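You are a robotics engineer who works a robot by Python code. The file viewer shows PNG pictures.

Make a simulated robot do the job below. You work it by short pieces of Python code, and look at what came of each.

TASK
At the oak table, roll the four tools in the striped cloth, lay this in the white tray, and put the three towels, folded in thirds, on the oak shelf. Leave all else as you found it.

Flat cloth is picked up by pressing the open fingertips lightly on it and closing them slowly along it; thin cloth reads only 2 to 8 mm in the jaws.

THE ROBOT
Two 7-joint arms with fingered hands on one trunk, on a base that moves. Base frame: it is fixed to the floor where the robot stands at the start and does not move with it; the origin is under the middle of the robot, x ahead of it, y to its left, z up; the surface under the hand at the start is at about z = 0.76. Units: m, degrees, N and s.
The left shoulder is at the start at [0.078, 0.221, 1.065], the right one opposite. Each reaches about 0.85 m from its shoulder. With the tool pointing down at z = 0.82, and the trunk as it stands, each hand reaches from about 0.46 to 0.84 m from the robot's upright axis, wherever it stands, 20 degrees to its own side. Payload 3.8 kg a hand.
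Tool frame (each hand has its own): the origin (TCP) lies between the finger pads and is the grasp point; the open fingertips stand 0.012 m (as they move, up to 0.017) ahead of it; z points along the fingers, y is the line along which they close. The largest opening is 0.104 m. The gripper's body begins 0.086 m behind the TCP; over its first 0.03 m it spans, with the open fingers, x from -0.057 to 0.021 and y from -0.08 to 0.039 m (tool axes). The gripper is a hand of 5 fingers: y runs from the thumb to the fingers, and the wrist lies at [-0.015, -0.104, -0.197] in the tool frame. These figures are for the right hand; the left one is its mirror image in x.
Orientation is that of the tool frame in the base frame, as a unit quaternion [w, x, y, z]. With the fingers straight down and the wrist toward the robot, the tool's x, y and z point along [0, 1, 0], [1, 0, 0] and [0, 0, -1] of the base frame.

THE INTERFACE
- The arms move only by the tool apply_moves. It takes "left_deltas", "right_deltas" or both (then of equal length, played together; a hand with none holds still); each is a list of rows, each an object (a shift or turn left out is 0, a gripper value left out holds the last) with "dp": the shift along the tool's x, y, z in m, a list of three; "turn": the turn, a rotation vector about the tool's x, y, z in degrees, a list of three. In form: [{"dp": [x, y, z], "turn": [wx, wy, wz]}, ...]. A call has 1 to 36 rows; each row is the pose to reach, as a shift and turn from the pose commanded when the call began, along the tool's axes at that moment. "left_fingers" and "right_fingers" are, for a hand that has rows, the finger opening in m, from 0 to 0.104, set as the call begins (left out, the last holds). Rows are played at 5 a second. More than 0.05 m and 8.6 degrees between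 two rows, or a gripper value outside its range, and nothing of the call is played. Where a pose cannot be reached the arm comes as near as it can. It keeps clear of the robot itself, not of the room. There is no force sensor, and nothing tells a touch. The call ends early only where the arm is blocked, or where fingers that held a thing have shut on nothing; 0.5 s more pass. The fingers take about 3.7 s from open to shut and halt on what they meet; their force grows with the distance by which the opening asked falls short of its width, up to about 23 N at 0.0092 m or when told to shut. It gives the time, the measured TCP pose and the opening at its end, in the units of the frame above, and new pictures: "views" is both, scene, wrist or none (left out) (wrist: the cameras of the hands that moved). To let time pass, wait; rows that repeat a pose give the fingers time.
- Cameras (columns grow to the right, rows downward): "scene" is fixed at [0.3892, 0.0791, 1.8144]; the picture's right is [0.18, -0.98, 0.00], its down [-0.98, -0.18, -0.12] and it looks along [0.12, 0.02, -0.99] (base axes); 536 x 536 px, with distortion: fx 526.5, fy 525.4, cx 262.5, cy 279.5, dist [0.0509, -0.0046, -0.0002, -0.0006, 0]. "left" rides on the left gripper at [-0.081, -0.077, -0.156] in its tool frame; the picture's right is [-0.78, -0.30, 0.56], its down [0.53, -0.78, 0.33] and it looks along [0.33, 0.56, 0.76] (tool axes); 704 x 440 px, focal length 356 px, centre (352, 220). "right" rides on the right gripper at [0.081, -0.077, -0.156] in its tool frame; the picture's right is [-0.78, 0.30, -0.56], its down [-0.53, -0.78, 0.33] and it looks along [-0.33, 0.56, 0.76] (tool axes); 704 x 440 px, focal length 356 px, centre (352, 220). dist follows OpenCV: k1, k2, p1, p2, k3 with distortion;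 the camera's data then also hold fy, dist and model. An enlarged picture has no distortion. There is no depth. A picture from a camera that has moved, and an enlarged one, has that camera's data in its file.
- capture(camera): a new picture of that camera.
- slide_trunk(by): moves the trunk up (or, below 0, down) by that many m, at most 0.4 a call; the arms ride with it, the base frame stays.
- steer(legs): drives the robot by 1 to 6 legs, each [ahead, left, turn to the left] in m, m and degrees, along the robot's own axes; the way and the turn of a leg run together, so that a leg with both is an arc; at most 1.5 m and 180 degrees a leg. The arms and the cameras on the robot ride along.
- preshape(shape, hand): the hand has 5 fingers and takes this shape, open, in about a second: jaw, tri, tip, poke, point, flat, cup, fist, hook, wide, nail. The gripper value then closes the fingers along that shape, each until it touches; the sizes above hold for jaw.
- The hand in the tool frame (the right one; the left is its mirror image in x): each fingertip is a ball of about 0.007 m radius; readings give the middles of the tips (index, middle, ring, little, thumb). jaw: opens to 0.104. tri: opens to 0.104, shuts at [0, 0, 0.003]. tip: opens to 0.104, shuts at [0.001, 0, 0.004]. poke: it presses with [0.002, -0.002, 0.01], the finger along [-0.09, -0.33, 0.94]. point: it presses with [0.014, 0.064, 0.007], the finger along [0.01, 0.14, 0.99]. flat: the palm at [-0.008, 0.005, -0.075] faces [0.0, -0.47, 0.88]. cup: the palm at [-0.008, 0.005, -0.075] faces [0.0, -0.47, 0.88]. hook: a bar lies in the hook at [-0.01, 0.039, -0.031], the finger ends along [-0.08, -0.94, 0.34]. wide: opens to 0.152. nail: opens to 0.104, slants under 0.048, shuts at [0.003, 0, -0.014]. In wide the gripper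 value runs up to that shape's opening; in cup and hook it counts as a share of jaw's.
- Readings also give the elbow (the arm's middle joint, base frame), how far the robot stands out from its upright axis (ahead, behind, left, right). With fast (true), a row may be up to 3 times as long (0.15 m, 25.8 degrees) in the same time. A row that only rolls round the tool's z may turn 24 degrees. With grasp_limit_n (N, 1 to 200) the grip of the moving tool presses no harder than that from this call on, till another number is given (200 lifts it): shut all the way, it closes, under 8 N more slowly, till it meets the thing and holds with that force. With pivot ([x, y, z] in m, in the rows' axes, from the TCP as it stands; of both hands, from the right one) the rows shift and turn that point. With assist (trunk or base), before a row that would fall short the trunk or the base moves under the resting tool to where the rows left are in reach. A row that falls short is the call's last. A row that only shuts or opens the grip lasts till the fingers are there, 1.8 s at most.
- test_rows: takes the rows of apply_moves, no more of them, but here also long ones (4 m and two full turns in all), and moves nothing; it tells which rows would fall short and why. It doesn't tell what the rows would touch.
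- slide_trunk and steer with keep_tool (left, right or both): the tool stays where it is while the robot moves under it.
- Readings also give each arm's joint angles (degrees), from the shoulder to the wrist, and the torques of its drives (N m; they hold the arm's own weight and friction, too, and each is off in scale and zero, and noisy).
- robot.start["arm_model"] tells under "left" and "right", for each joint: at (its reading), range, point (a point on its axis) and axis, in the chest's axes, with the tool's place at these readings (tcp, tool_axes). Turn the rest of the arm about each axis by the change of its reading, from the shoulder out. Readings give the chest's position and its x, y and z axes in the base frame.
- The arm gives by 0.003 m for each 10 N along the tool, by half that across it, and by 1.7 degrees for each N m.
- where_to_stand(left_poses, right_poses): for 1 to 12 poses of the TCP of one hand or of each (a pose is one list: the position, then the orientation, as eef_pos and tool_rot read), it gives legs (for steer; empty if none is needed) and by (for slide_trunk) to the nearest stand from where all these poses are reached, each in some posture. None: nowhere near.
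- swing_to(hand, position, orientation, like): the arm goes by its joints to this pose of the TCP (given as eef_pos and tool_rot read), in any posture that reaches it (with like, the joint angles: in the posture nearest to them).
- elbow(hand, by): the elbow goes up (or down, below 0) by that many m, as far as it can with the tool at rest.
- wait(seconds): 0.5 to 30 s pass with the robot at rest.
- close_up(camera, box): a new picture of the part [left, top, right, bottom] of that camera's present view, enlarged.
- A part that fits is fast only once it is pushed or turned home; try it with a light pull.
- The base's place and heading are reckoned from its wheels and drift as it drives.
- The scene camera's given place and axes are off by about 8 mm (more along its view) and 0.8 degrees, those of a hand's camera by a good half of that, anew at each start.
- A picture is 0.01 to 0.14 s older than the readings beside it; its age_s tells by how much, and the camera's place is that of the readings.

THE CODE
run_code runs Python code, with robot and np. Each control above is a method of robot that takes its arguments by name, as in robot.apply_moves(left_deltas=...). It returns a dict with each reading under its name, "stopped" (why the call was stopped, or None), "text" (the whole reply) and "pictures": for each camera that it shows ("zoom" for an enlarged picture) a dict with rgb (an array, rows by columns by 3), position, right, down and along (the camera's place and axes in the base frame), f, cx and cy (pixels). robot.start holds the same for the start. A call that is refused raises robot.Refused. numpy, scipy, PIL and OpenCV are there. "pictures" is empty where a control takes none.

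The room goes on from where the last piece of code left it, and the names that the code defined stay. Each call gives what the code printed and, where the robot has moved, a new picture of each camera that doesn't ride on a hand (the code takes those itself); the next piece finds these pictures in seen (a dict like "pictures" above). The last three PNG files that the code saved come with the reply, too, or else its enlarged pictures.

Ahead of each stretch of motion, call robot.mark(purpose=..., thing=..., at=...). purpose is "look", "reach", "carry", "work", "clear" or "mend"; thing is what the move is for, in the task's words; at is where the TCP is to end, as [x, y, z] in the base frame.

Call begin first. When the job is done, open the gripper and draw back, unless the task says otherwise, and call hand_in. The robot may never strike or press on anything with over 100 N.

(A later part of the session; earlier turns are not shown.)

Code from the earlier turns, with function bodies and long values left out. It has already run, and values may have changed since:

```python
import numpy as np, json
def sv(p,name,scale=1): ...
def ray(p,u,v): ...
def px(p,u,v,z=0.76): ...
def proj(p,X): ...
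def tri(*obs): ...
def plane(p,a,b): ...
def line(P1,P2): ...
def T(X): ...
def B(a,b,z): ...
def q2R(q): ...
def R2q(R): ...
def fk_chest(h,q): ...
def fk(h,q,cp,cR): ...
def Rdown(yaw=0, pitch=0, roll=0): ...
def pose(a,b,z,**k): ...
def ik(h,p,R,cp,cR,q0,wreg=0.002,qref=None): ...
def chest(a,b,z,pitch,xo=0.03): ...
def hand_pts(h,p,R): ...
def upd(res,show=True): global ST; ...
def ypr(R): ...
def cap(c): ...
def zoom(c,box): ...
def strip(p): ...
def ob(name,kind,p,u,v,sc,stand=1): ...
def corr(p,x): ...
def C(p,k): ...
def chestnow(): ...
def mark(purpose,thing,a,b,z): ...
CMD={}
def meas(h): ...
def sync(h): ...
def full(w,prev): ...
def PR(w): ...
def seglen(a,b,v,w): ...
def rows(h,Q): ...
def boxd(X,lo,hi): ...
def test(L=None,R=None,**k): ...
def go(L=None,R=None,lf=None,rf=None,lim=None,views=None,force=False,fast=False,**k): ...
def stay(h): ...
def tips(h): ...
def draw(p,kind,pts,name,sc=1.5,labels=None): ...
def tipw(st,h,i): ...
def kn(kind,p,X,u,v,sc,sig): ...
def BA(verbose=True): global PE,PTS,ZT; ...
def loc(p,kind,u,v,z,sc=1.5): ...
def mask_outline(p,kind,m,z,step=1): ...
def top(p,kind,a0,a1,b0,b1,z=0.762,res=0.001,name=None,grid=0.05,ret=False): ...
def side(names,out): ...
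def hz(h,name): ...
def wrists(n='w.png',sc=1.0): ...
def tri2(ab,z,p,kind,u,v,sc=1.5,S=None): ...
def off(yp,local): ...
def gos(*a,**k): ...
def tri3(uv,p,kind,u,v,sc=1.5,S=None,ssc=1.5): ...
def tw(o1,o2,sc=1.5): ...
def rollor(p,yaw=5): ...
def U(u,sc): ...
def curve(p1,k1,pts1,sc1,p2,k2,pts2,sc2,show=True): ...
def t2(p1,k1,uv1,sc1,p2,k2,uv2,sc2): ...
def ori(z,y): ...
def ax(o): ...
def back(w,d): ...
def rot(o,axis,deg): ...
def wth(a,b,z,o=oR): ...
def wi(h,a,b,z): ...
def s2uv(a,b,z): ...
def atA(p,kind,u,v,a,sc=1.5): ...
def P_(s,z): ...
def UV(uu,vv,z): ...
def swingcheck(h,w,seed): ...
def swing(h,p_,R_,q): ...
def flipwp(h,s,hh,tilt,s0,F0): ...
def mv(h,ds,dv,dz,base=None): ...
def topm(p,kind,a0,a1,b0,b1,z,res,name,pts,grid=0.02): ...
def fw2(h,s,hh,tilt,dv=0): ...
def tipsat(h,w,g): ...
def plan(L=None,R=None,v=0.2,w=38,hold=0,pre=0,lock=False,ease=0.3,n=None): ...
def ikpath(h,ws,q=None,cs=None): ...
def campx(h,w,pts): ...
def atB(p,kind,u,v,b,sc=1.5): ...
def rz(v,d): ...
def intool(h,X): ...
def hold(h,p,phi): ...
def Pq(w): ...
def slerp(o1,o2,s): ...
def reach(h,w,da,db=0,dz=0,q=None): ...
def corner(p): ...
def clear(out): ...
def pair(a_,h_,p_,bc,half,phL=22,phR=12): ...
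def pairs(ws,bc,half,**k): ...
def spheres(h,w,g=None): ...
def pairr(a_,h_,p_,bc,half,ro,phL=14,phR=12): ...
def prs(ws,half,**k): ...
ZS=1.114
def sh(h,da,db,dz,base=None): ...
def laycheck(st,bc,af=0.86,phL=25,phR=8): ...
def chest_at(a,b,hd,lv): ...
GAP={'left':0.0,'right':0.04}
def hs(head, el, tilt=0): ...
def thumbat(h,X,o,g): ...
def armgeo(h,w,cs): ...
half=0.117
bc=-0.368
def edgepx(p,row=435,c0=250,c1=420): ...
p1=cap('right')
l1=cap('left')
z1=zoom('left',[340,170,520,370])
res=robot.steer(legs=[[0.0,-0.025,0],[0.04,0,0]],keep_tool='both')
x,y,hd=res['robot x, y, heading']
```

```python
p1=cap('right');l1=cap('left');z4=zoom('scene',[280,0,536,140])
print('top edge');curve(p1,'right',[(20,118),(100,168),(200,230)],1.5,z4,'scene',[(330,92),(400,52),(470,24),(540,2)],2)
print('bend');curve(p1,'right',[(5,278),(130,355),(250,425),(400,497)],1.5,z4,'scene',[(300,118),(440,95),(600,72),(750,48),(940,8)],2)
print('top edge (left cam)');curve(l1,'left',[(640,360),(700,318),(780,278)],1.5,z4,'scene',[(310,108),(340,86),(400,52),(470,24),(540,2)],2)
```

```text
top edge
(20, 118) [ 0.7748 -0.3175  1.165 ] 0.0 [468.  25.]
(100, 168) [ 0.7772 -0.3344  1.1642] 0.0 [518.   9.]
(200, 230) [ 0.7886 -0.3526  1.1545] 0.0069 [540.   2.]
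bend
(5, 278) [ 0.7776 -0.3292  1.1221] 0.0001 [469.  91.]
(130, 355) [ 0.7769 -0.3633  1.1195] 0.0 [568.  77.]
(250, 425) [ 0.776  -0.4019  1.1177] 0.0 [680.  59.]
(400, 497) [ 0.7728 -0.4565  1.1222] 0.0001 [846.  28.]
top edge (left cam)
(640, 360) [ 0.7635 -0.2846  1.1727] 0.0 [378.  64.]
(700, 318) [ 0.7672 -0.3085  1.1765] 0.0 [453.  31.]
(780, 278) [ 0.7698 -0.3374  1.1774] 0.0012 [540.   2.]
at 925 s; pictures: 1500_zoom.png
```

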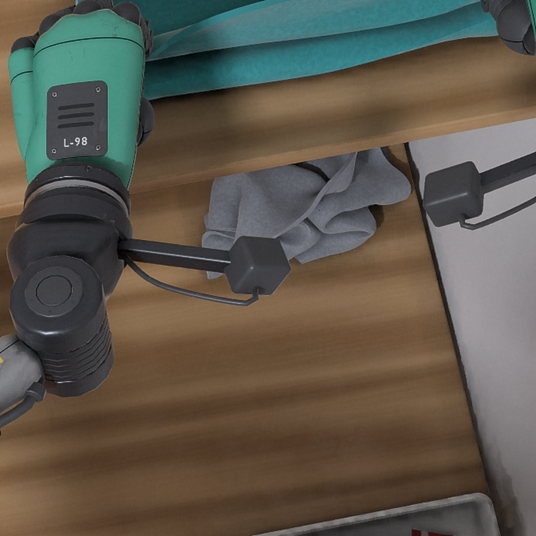

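```python
wl=(0.763,-0.245,ZS+0.036,*CMD['left'][3:]);wr=(0.749,-0.479,ZS+0.033,*CMD['right'][3:])
print(test(L=[wl],R=[wr],lock=True,v=0.05)['text'][:22])
mark('work','teal towel: fold in thirds on the oak shelf',*wr[:3])
go(L=[wl],R=[wr],v=0.04,lock=True,force=True)
p1=cap('right');l1=cap('left');sv(p1,'r.png',1.5);sv(l1,'l.png',1.5)
z4=zoom('scene',[280,0,536,140]);sv(z4,'z3.png',2)
```

```text
5 rows {'shelf': 0.016, 'wall': 0.08, 'hands': 0.071, 'ends': 0.002}
every row is in reach
left fingertips at the last pose, as now bent (base frame): [[0.805, 0.04, 1.151], [0.804, 0.059, 1.145], [0.796, 0.074, 1.142], [0.788, 0.09, 1.148], [0.797, 0.046, 1.143]]
right fingertips at the last pose, as now bent (base frame): [[0.876, -0.167, 1.145], [0.881, -0.184, 1.146], [0.881, -0.201, 1.148], [0.88, -0.218, 1.16], [0.869, -0.178, 1.138]]
every row is in reach

  l t=927.1 rows 6 [ 0.7626 -0.2457  1.1506] [-14.2  40.4 -17.2] err [-0.4 -0.7  0.6] gap 0.0 elb [0.43 0.14 1.23]
  r t=927.1 rows 6 [ 0.7494 -0.4789  1.1468] [-2.7 38.1 -3.3] err [ 0.4  0.1 -0.2] gap 0.0 elb [ 0.22 -0.45  1.18]
at 927 s; pictures: scene, r.png, l.png, z3.png
```

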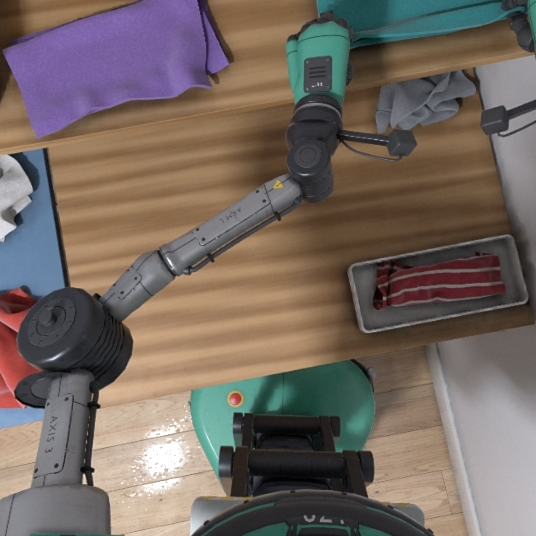

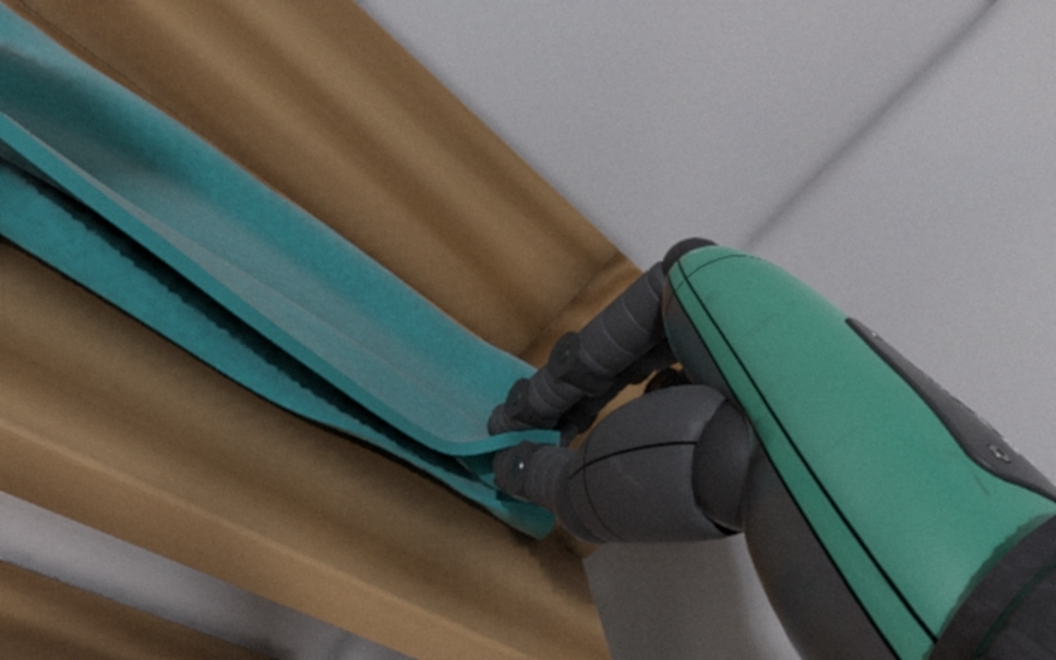

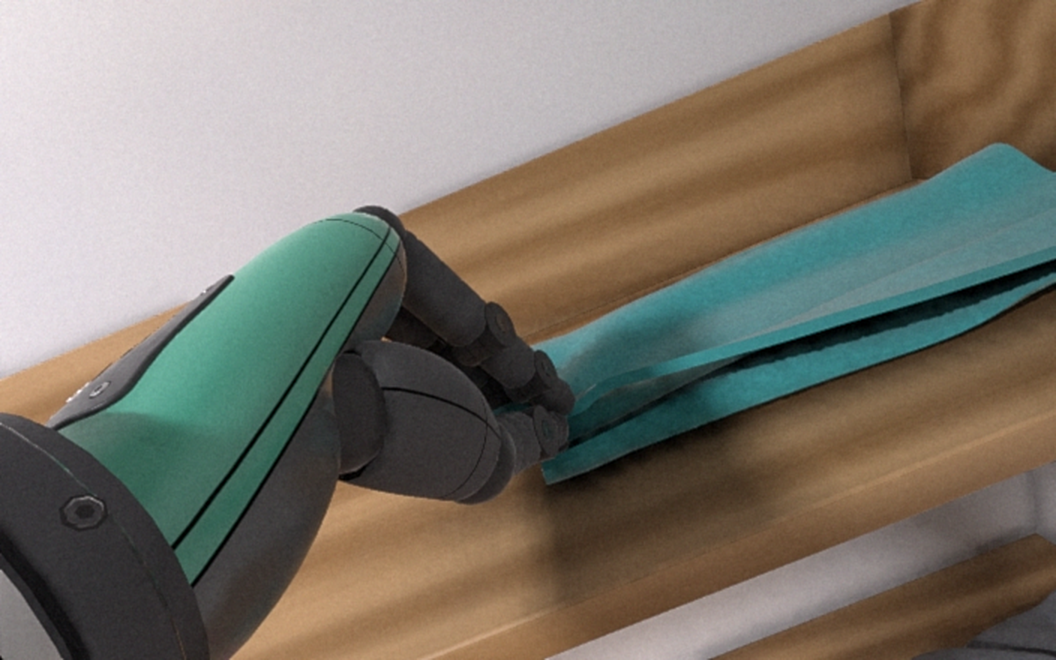

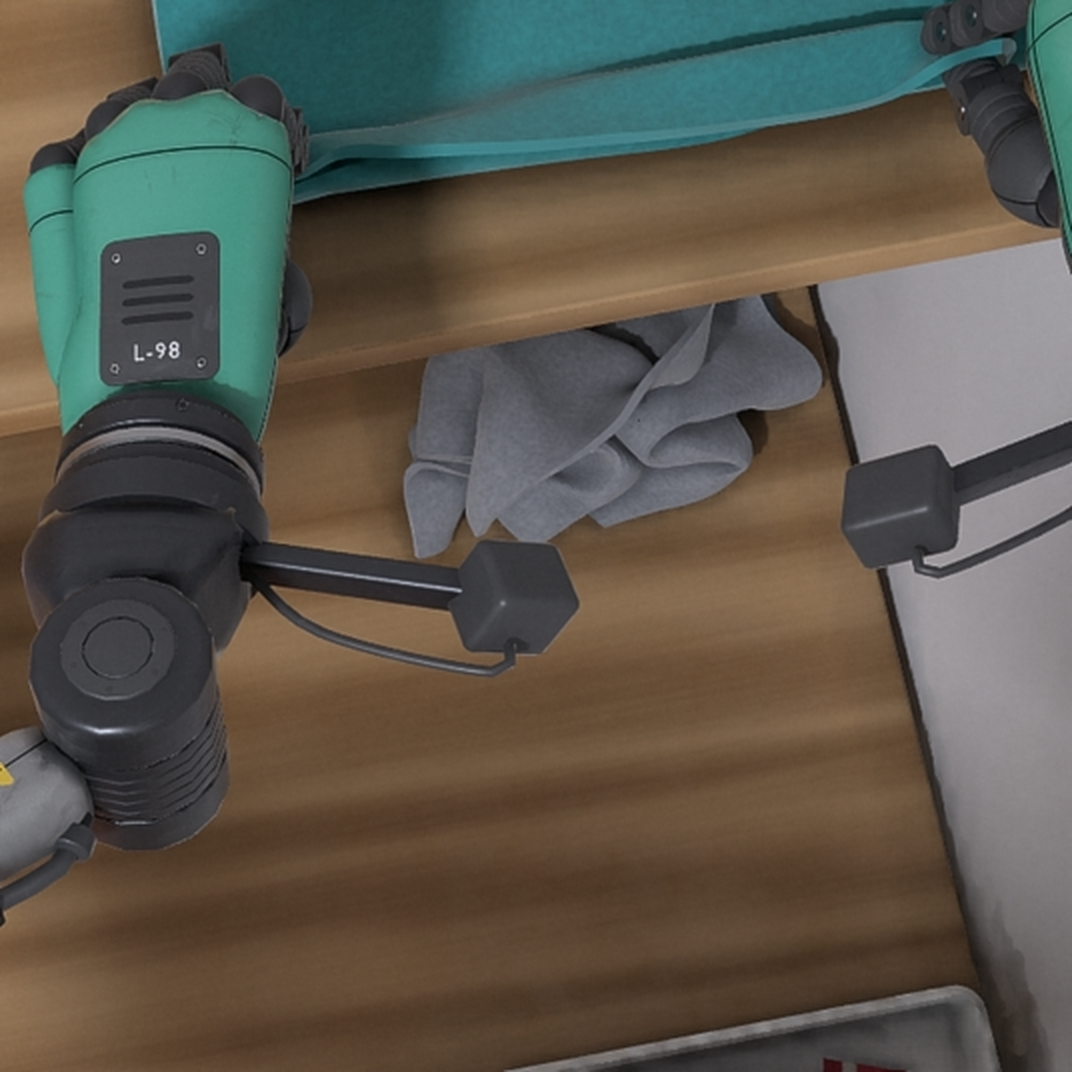

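```python
mark('clear','teal towel',0.68,-0.47,ZS+0.075)
go(L=[sh('left',0,0,0.004)],R=[sh('right',0,0,0.005)],lf=0.028,rf=0.028,n=4,force=True);GAP.update(left=0.028,right=0.028)
wl=[sh('left',-0.03,0.006,0.006),sh('left',-0.075,0.02,0.05)];wr=[sh('right',-0.03,-0.002,0.006),sh('right',-0.075,0.012,0.05)]
print(test(L=wl,R=wr,lock=True,v=0.05)['text'][:22])
go(L=wl,R=wr,v=0.07,lock=True,force=True)
p1=cap('right');l1=cap('left');sv(p1,'r.png',1.5);sv(l1,'l.png',1.5)
z4=zoom('scene',[280,0,536,140]);sv(z4,'z3.png',2)
```

```text
l t=928.7 rows 4 [ 0.7627 -0.2451  1.1541] [-14.1  40.3 -17.1] err [-0.3 -0.1  0.1] gap 0.0288 elb [0.43 0.14 1.23]
  r t=928.7 rows 4 [ 0.7493 -0.4795  1.1513] [-2.8 38.  -3.4] err [ 0.3 -0.5 -0.7] gap 0.028 elb [ 0.22 -0.45  1.19]
12 rows {'shelf': 0.012, 'wall': 0.079, 'hands': 0.072, 'ends': 0.014}
every row is in reach
left fingertips at the last pose, as now bent (base frame): [[0.741, 0.038, 1.216], [0.739, 0.054, 1.211], [0.735, 0.071, 1.208], [0.727, 0.088, 1.215], [0.709, 0.032, 1.188]]
right fingertips at the last pose, as now bent (base frame): [[0.814, -0.179, 1.211], [0.819, -0.195, 1.212], [0.822, -0.211, 1.215], [0.822, -0.227, 1.228], [0.783, -0.197, 1.185]]
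every row is in reach

  l t=930.9 rows 9 [ 0.6872 -0.2251  1.2045] [-14.1  40.4 -17.1] err [-0.8 -0.1  0.5] gap 0.0288 elb [0.42 0.18 1.23]
  r t=930.9 rows 9 [ 0.6738 -0.4667  1.2017] [-2.7 38.1 -3.5] err [-0.2  0.3 -0.3] gap 0.028 elb [ 0.16 -0.47  1.17]
at 931 s; pictures: scene, r.png, l.png, z3.png
```

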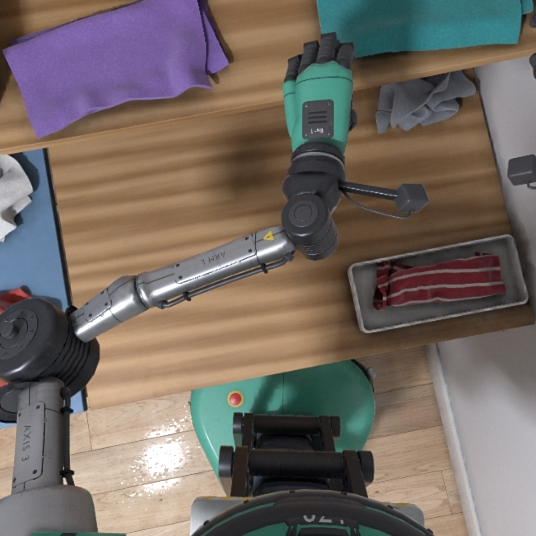

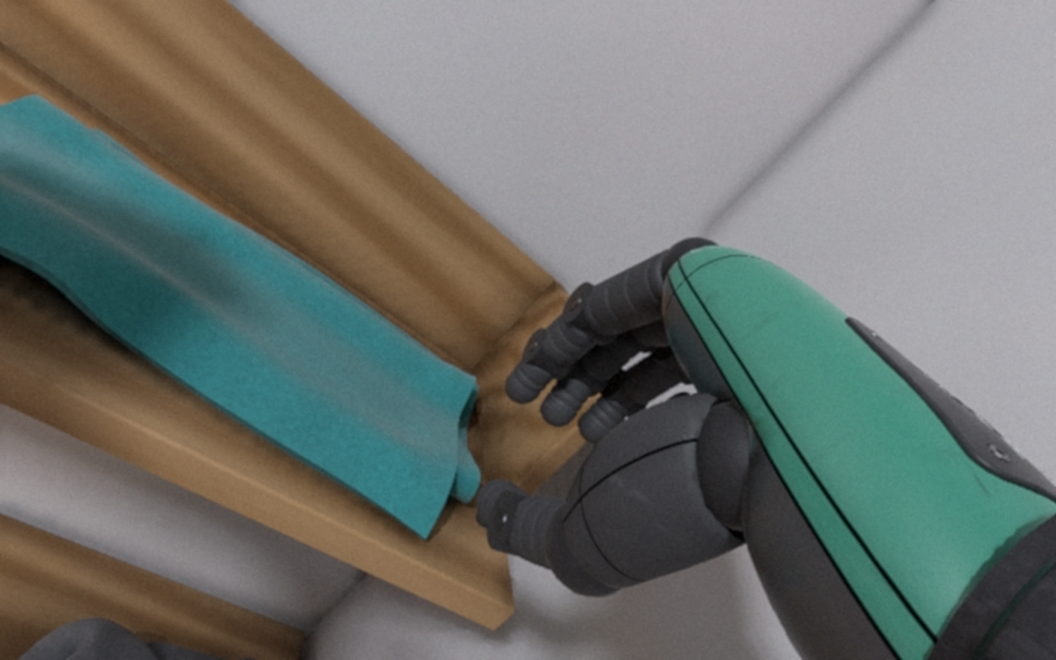

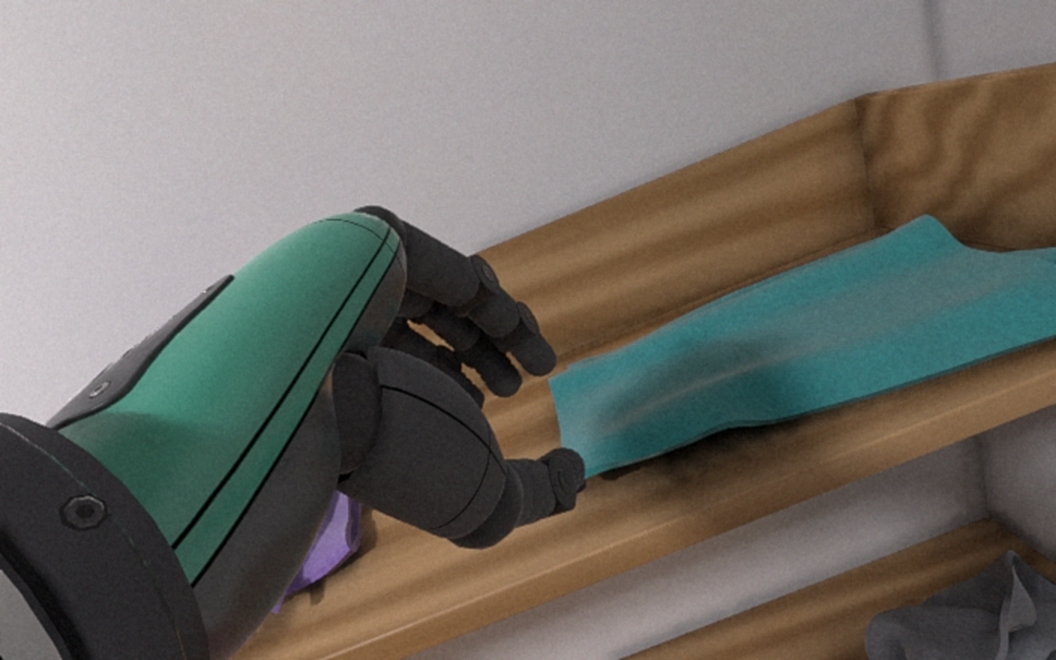

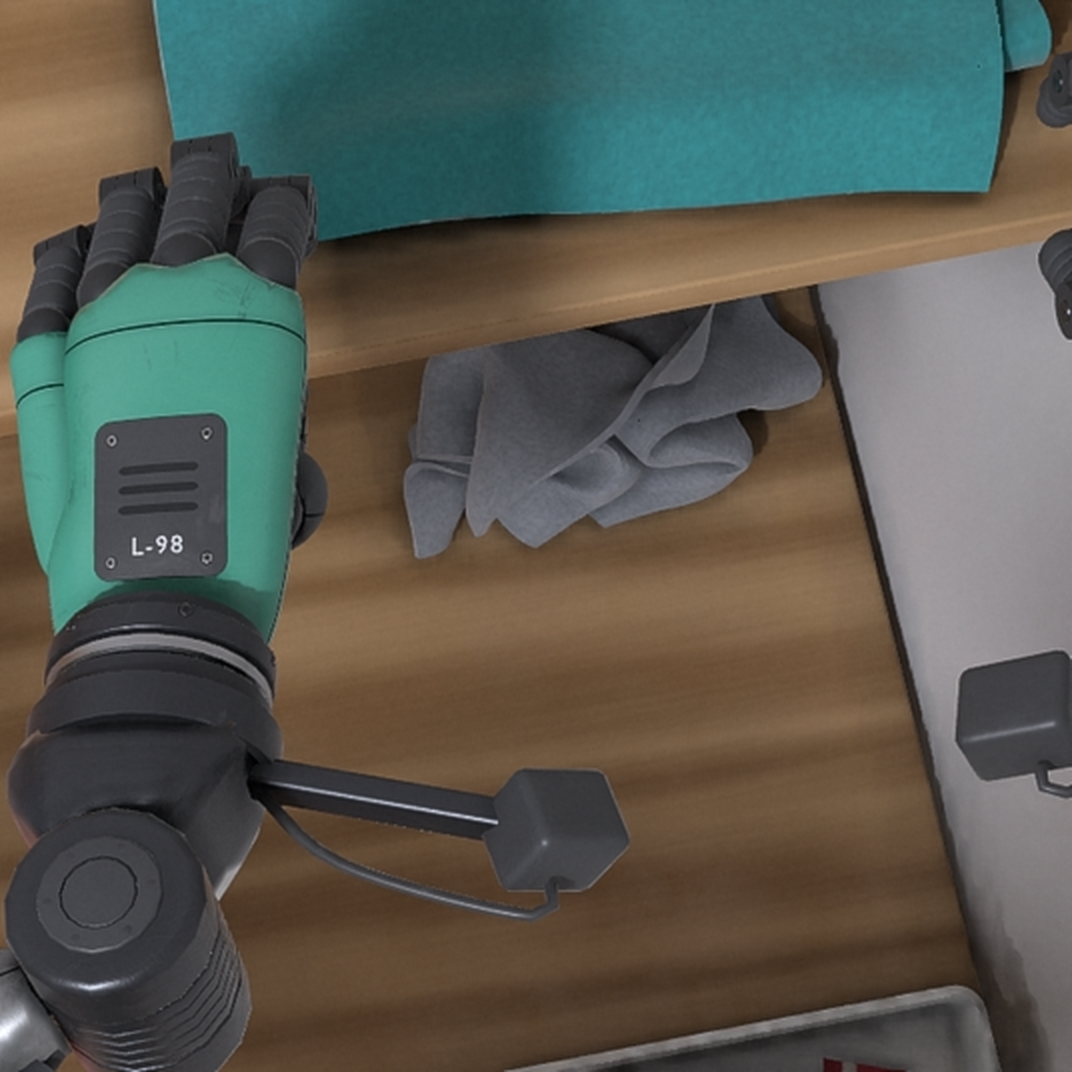

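```python
for uv in [(320,238),(600,212),(860,192),(990,190)]: print('top edge',loc(z4,'scene',*uv,ZS+0.006,2).round(3))
print('crease1 R',loc(z4,'scene',1045,62,ZS+0.008,2).round(3))
print('far right top',t2(p1,'right',(474,377),1.5,l1,'left',(928,215),1.5))
print('far left top',t2(p1,'right',(36,96),1.5,l1,'left',(550,379),1.5))
print('peek',[loc(p1,'right',97,128,ZS+dz).round(3) for dz in (0.004,0.01)])
z1=zoom('right',[0,40,160,140]);sv(z1,'z1.png',1.5)
z2=zoom('right',[230,220,390,370]);sv(z2,'z2.png',1.5)
z3=zoom('left',[350,130,650,300]);sv(z3,'z3.png',1.5)
```

```text
top edge [ 0.739 -0.27   1.12 ]
top edge [ 0.728 -0.362  1.12 ]
top edge [ 0.717 -0.448  1.12 ]
top edge [ 0.709 -0.49   1.12 ]
crease1 R [ 0.747 -0.518  1.122]
far right top (array([ 0.8547, -0.5114,  1.1394]), 0.0028)
far left top (array([ 0.8468, -0.2317,  1.1381]), 0.0048)
peek [array([ 0.892, -0.242,  1.118]), array([ 0.877, -0.247,  1.124])]
at 931 s; pictures: z1.png, z2.png, z3.png
```

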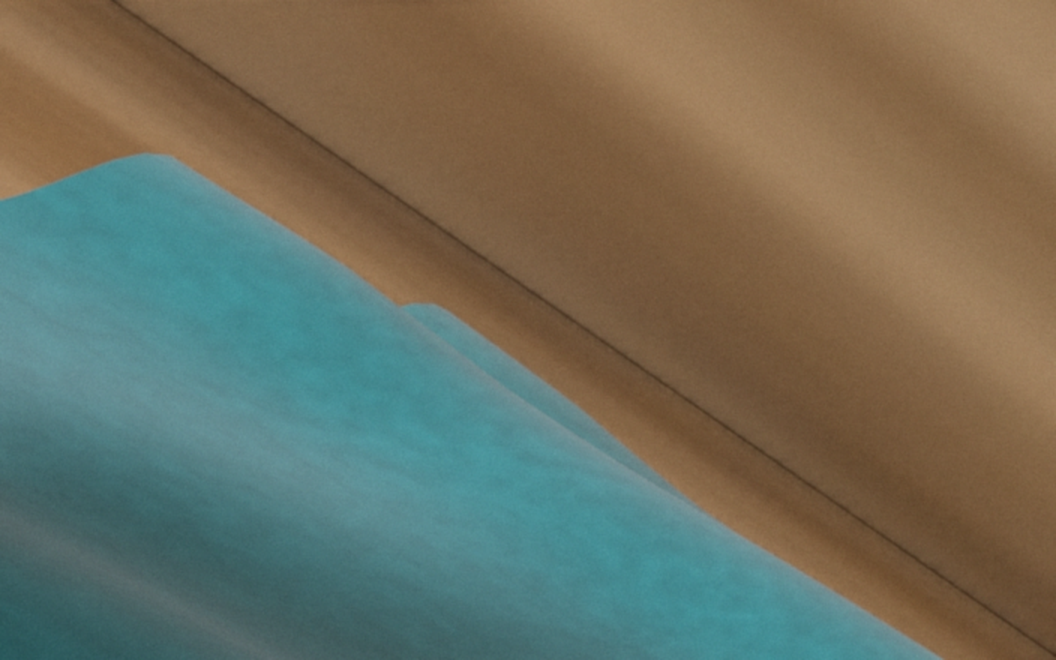

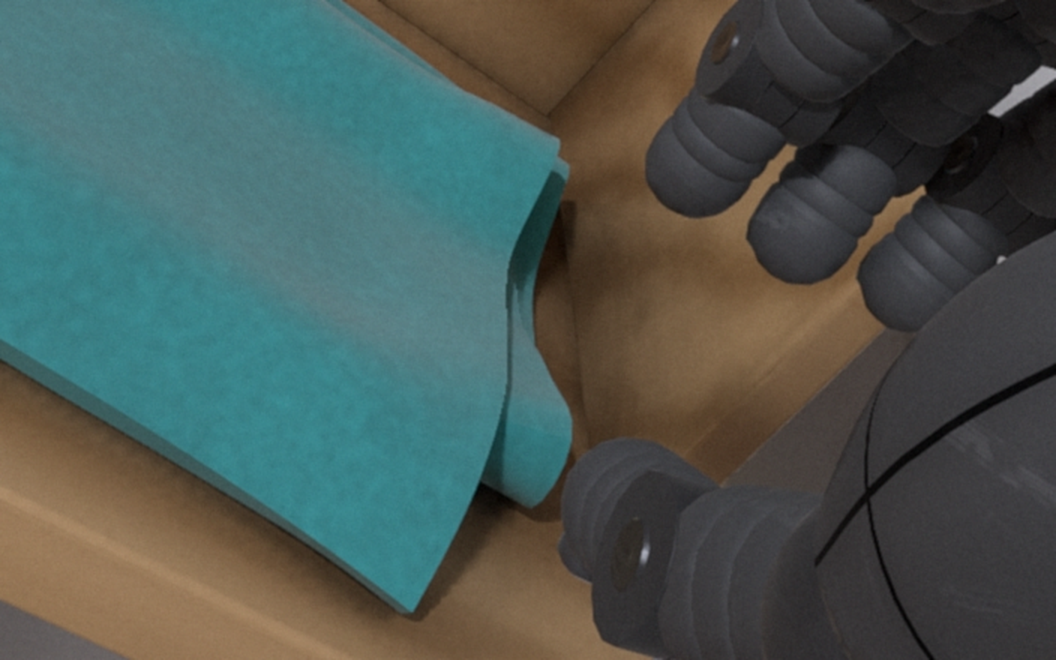

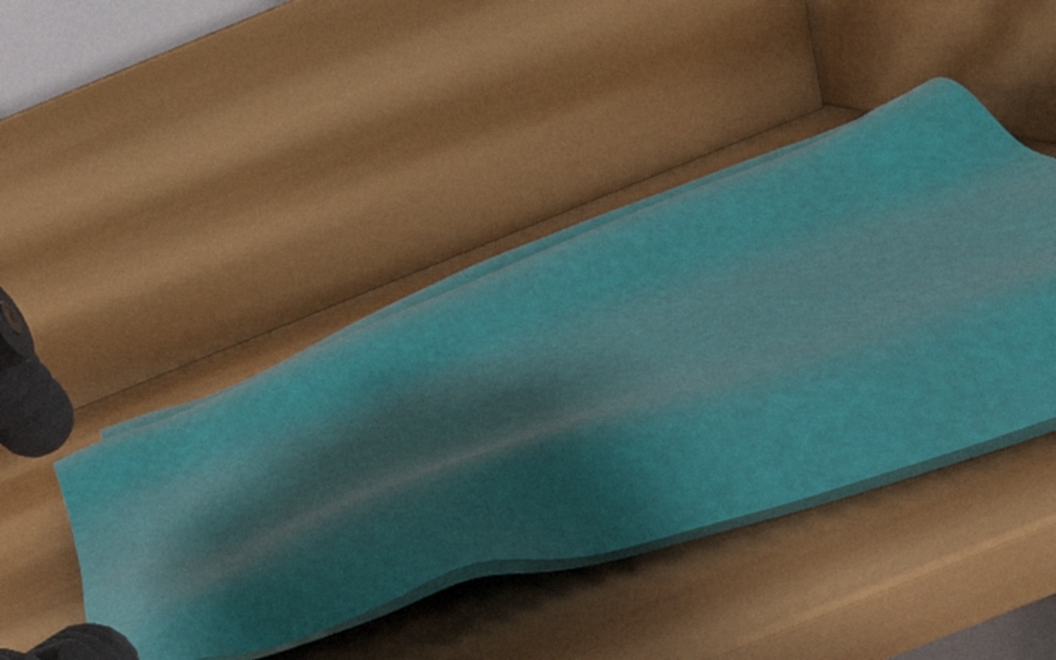

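```python
zz=zoom('left',[350,130,650,300]);zr=zoom('right',[0,40,160,140])
print('peek',t2(zr,'right',(432,305),1.5,zz,'left',(103,430),1.5))
print('crease2 left',t2(zr,'right',(160,155),1.5,zz,'left',(56,463),1.5))
mark('reach','teal towel: top layer',0.825,-0.465,ZS+0.03)
res=robot.slide_trunk(by=-0.12,keep_tool='both');upd(res);sync('left');sync('right');print(res['stands out'],res['chest position'])
oS=(-3,35,-2)
ws=[thumbat('right',X,oS,0.028) for X in [(0.79,-0.462,ZS+0.05),(0.812,-0.462,ZS+0.017),(0.847,-0.462,ZS+0.017)]]
print(np.round(ws,3));print(test(R=ws,v=0.1)['text'][:150])
```

```text
peek (array([ 0.8802, -0.248 ,  1.1276]), 0.0047)
crease2 left (array([ 0.8487, -0.231 ,  1.1375]), 0.0046)
t 933.4 stopped None
  left T [ 0.688  -0.2251  1.2059] ypr [-14.1  40.5 -17.3] gap 0.0288 q [67.3, 20.9, -60.2, 106.9, 0.8, -78.2, 78.8] elb [0.46 0.16 1.15]
  right T [ 0.6741 -0.4676  1.2025] ypr [-2.7 38.1 -3.5] gap 0.028 q [40.4, 37.7, -10.7, 105.4, 35.1, -58.0, 9.2] elb [ 0.21 -0.49  1.09]
[0.67, 0.38, 0.37, 0.47] [0.1153, -0.0214, 1.2597]
[[ 0.805 -0.462  1.178 -3.    35.    -2.   ]
 [ 0.827 -0.462  1.145 -3.    35.    -2.   ]
 [ 0.862 -0.462  1.145 -3.    35.    -2.   ]]
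12 rows {'shelf': 0.007, 'wall': 0.035, 'hands': 0.079, 'ends': 0.016}
every row is in reach
right fingertips at the last pose, as now bent (base frame): [[0.988, -0.107, 1.153], [0.993, -0.123, 1.154], [0.997, -0.138, 1.156], [0.997, -0.155, 1.169], [0.956, -0.124, 1.129]]
every row is in reach
right fingertips at the last pose, as now bent (base frame): [[0.988, -0.107, 1.153], [0.993, -0.123, 1.154], [0.997, -0.138, 1.
at 933 s; pictures: scene, 1517_zoom.png, 1518_zoom.png
```

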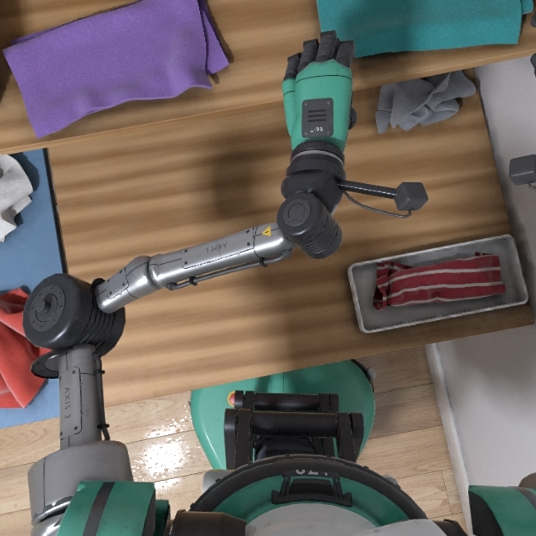

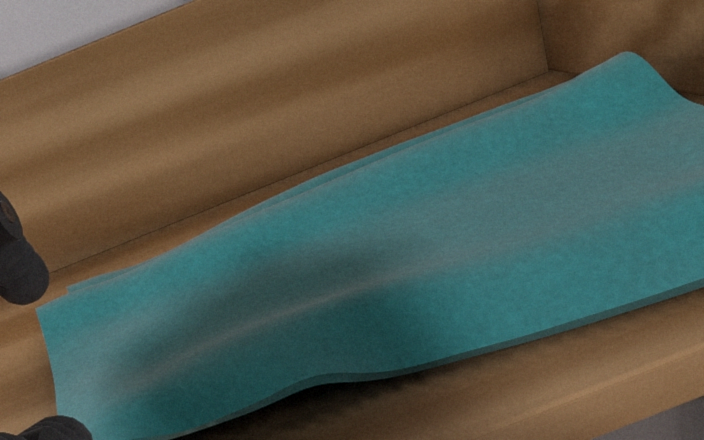

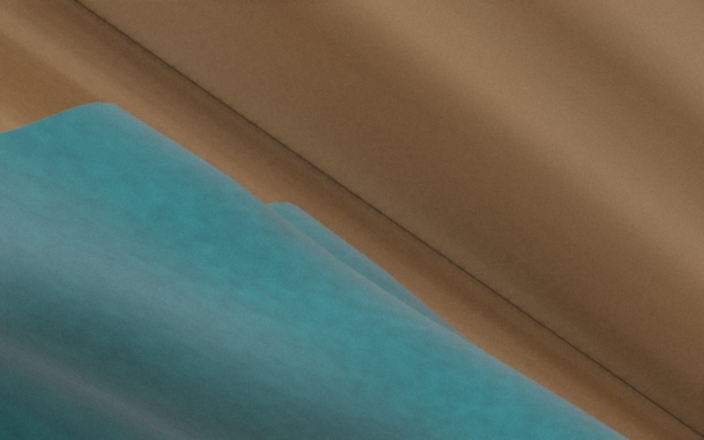

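```python
w=(0.675,-0.125,1.185,-42,46,-8)
print(campx('left',w,[(0.75,-0.235,1.12),(0.88,-0.24,1.12)]),test(L=[w])['text'][:22])
mark('look','teal towel: left end',*w[:3])
go(L=[w],v=0.12,force=True)
l2=cap('left');sv(l2,'l.png',1.5)
u=campx('left',w,[(0.805,-0.24,1.122)])[0]/1.5
z1=zoom('left',[u[0]-70,u[1]-44,u[0]+70,u[1]+44]);sv(z1,'z1.png',1.5)
z4=zoom('scene',[300,0,400,80]);sv(z4,'z3.png',1.5)
```

```text
6 rows {'shelf': 0.056, 'wall': 0.207, 'hands': 0.091, 'ends': 0.268}
every row is in reach
left fingertips at the last pose, as now bent (base frame): [[0.689, 0.117, 1.197], [0.695, 0.133, 1.194], [0.699, 0.15, 1.194], [0.699, 0.168, 1.203], [0.661, 0.13, 1.166]]
[[674. 395.]
 [569. 382.]] every row is in reach

  l t=935.2 rows 6 [ 0.675  -0.1252  1.1843] [-42.1  46.   -7.9] err [ 0.  -0.2 -0.7] gap 0.0288 elb [0.4  0.33 1.18]
at 935 s; pictures: scene, l.png, z1.png, z3.png
```

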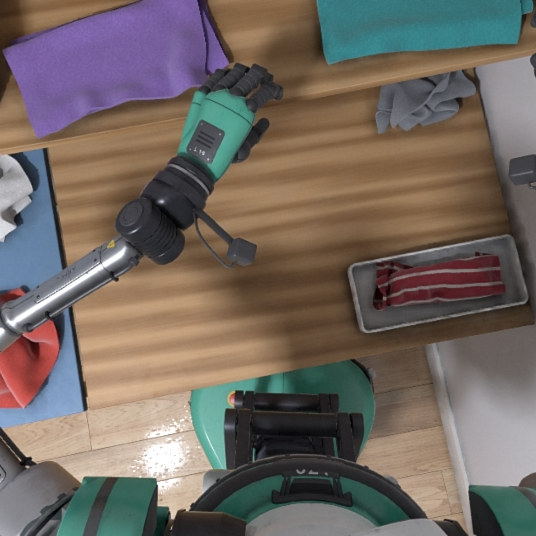

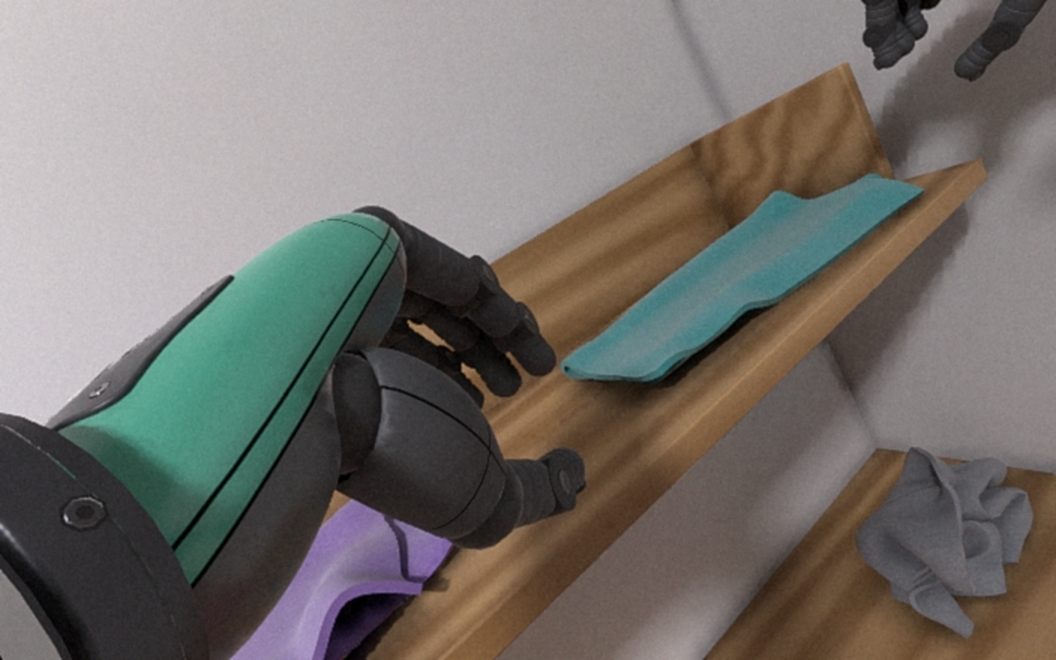

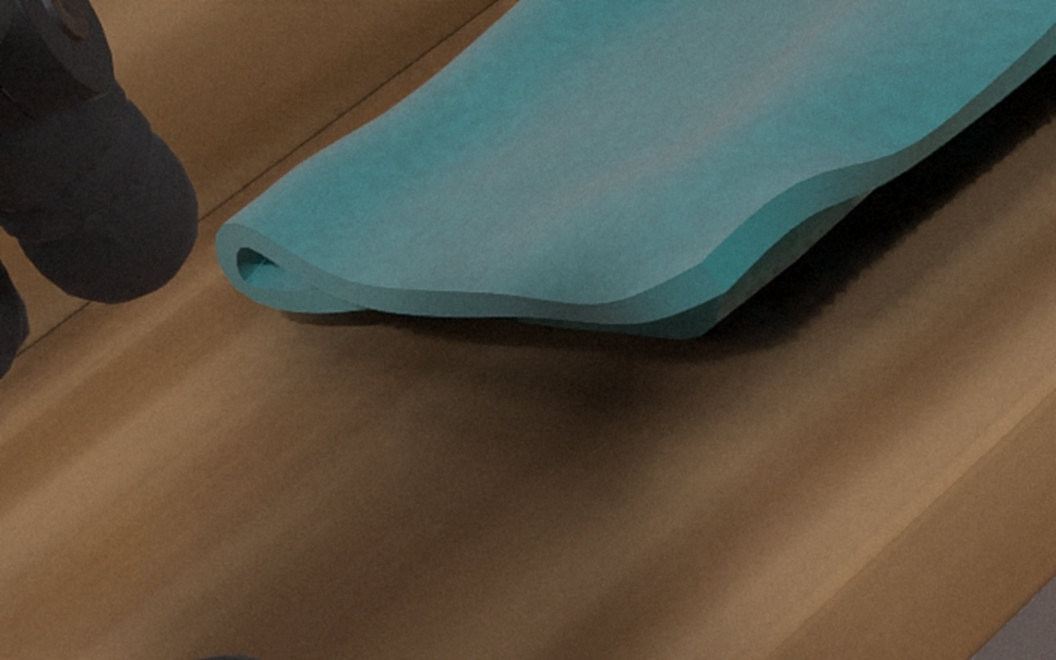

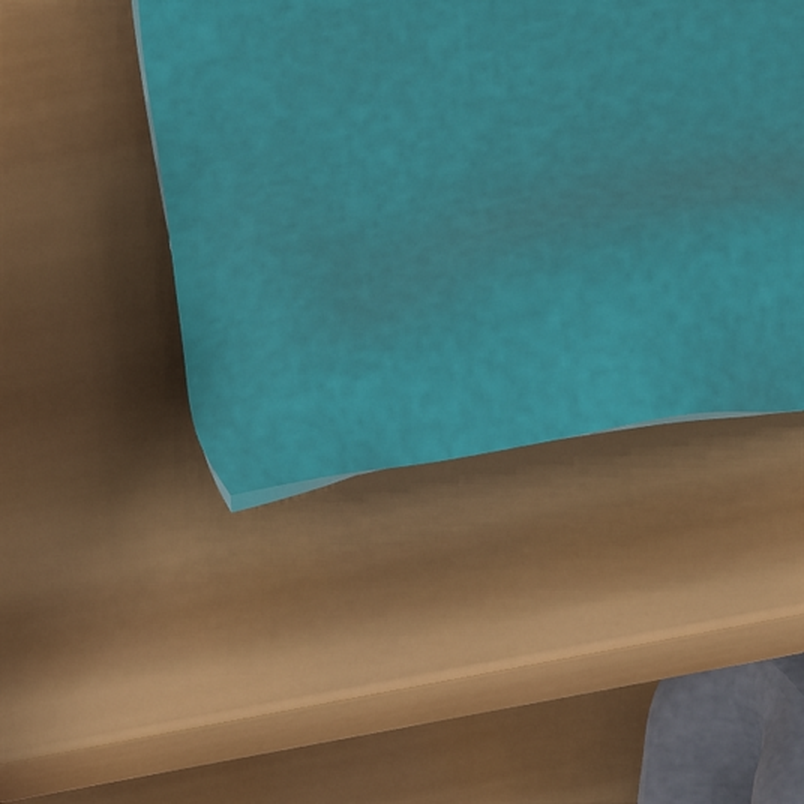

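```python
ws=[thumbat('right',X,oS,0.028) for X in [(0.775,-0.462,ZS+0.055),(0.81,-0.462,ZS+0.0175),(0.822,-0.462,ZS+0.0165)]]
mark('work','teal towel: smooth the top layer back',*ws[-1][:3])
go(R=ws[:2],v=0.08,force=True)
z4=zoom('scene',[400,0,536,80]);sv(z4,'z0.png',1.5)
p1=cap('right');sv(p1,'r.png',1.5)
w=thumbat('right',(0.843,-0.462,ZS+0.0165),oS,0.028)
go(R=[w],v=0.03,force=True)
z4=zoom('scene',[400,0,536,80]);sv(z4,'z3.png',1.5)
p2=cap('right');sv(p2,'r2.png',1.5);side(['z0.png','z3.png'],'m.png')
```

```text
r t=938.3 rows 13 [ 0.8259 -0.462   1.1459] [-3.  35.1 -2.1] err [ 0.4  0.3 -0.1] gap 0.028 elb [ 0.32 -0.43  1.14]
  r t=940.3 rows 8 [ 0.8585 -0.4623  1.144 ] [-3.  35.1 -1.9] err [ 0.1  0.1 -1. ] gap 0.028 elb [ 0.34 -0.41  1.18]
at 940 s; pictures: scene, z3.png, r2.png, m.png
```

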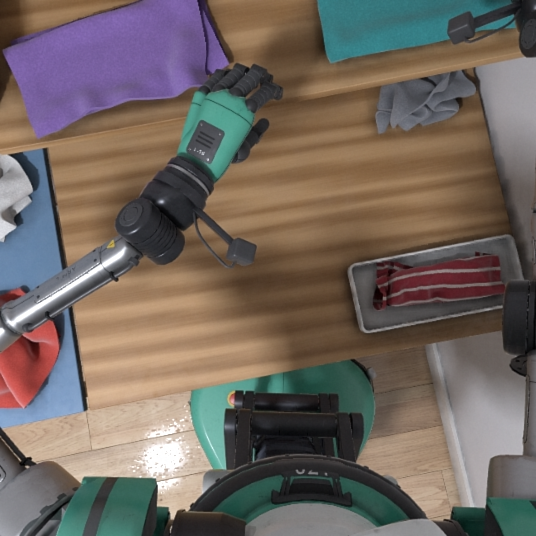

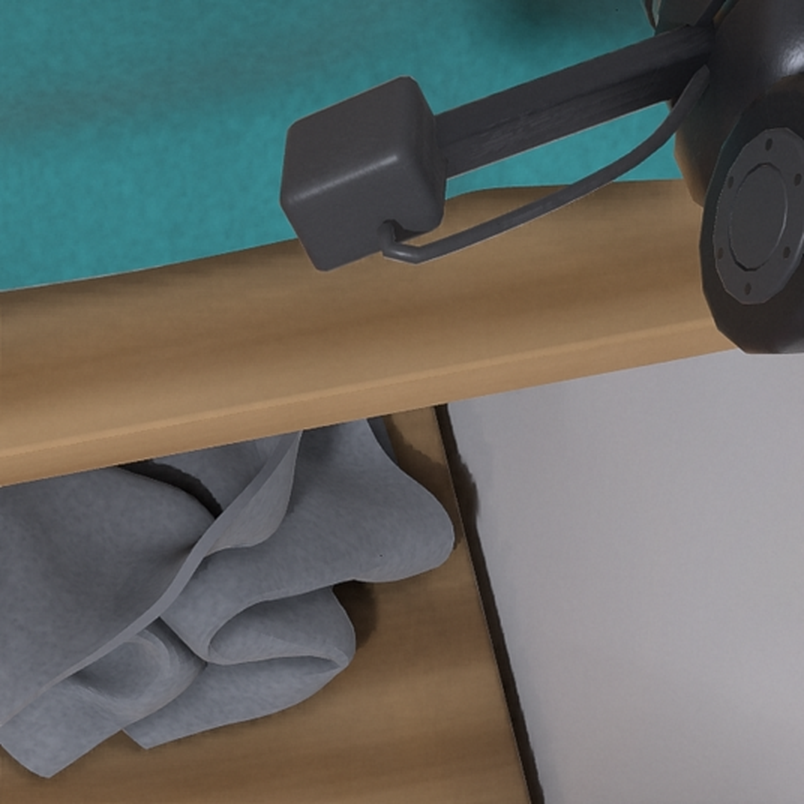

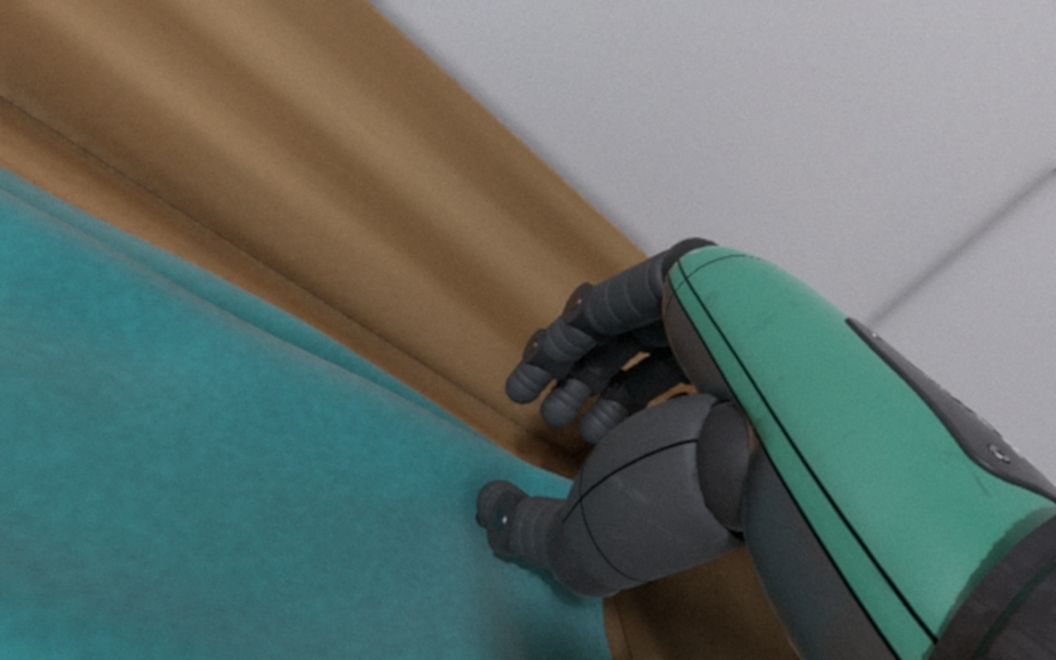

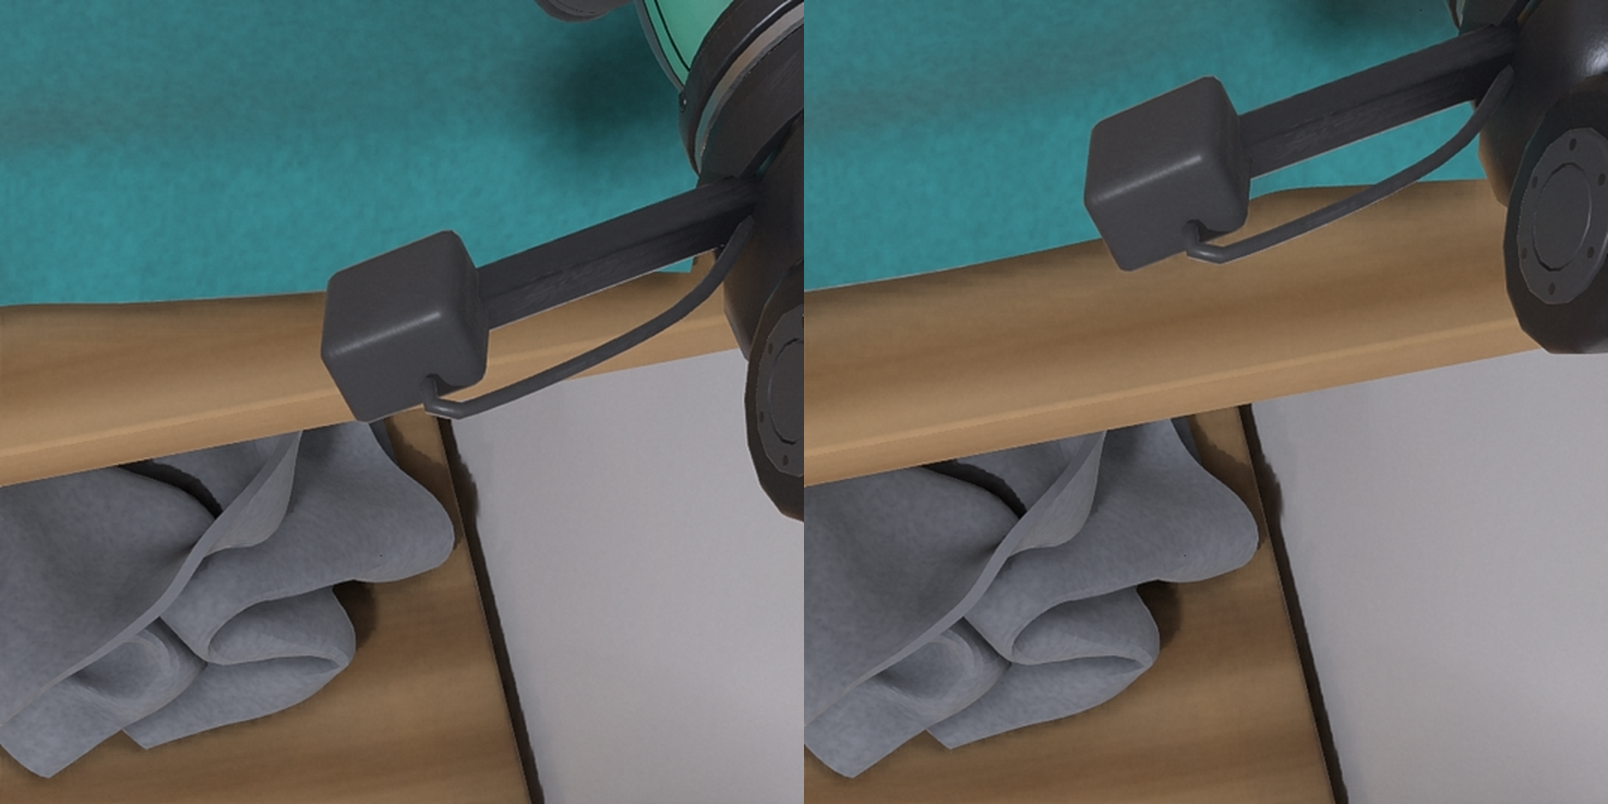

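```python
mark('clear','teal towel',0.76,-0.44,ZS+0.11)
go(R=[sh('right',-0.004,0,0.025),(0.79,-0.45,ZS+0.11,-3,32,-2)],v=0.09,force=True)
p2=cap('right');sv(p2,'r2.png',1.5);l2=cap('left');z1=zoom('left',[360,90,660,280]);sv(z1,'z1.png',1.5)
z4=zoom('scene',[300,0,536,80]);sv(z4,'z3.png',2)
```

```text
r t=942.4 rows 8 [ 0.7902 -0.4493  1.2227] [-3.2 32.2 -1.8] err [ 0.2  0.7 -1.3] gap 0.028 elb [ 0.32 -0.44  1.16]
at 942 s; pictures: scene, r2.png, z1.png, z3.png
```

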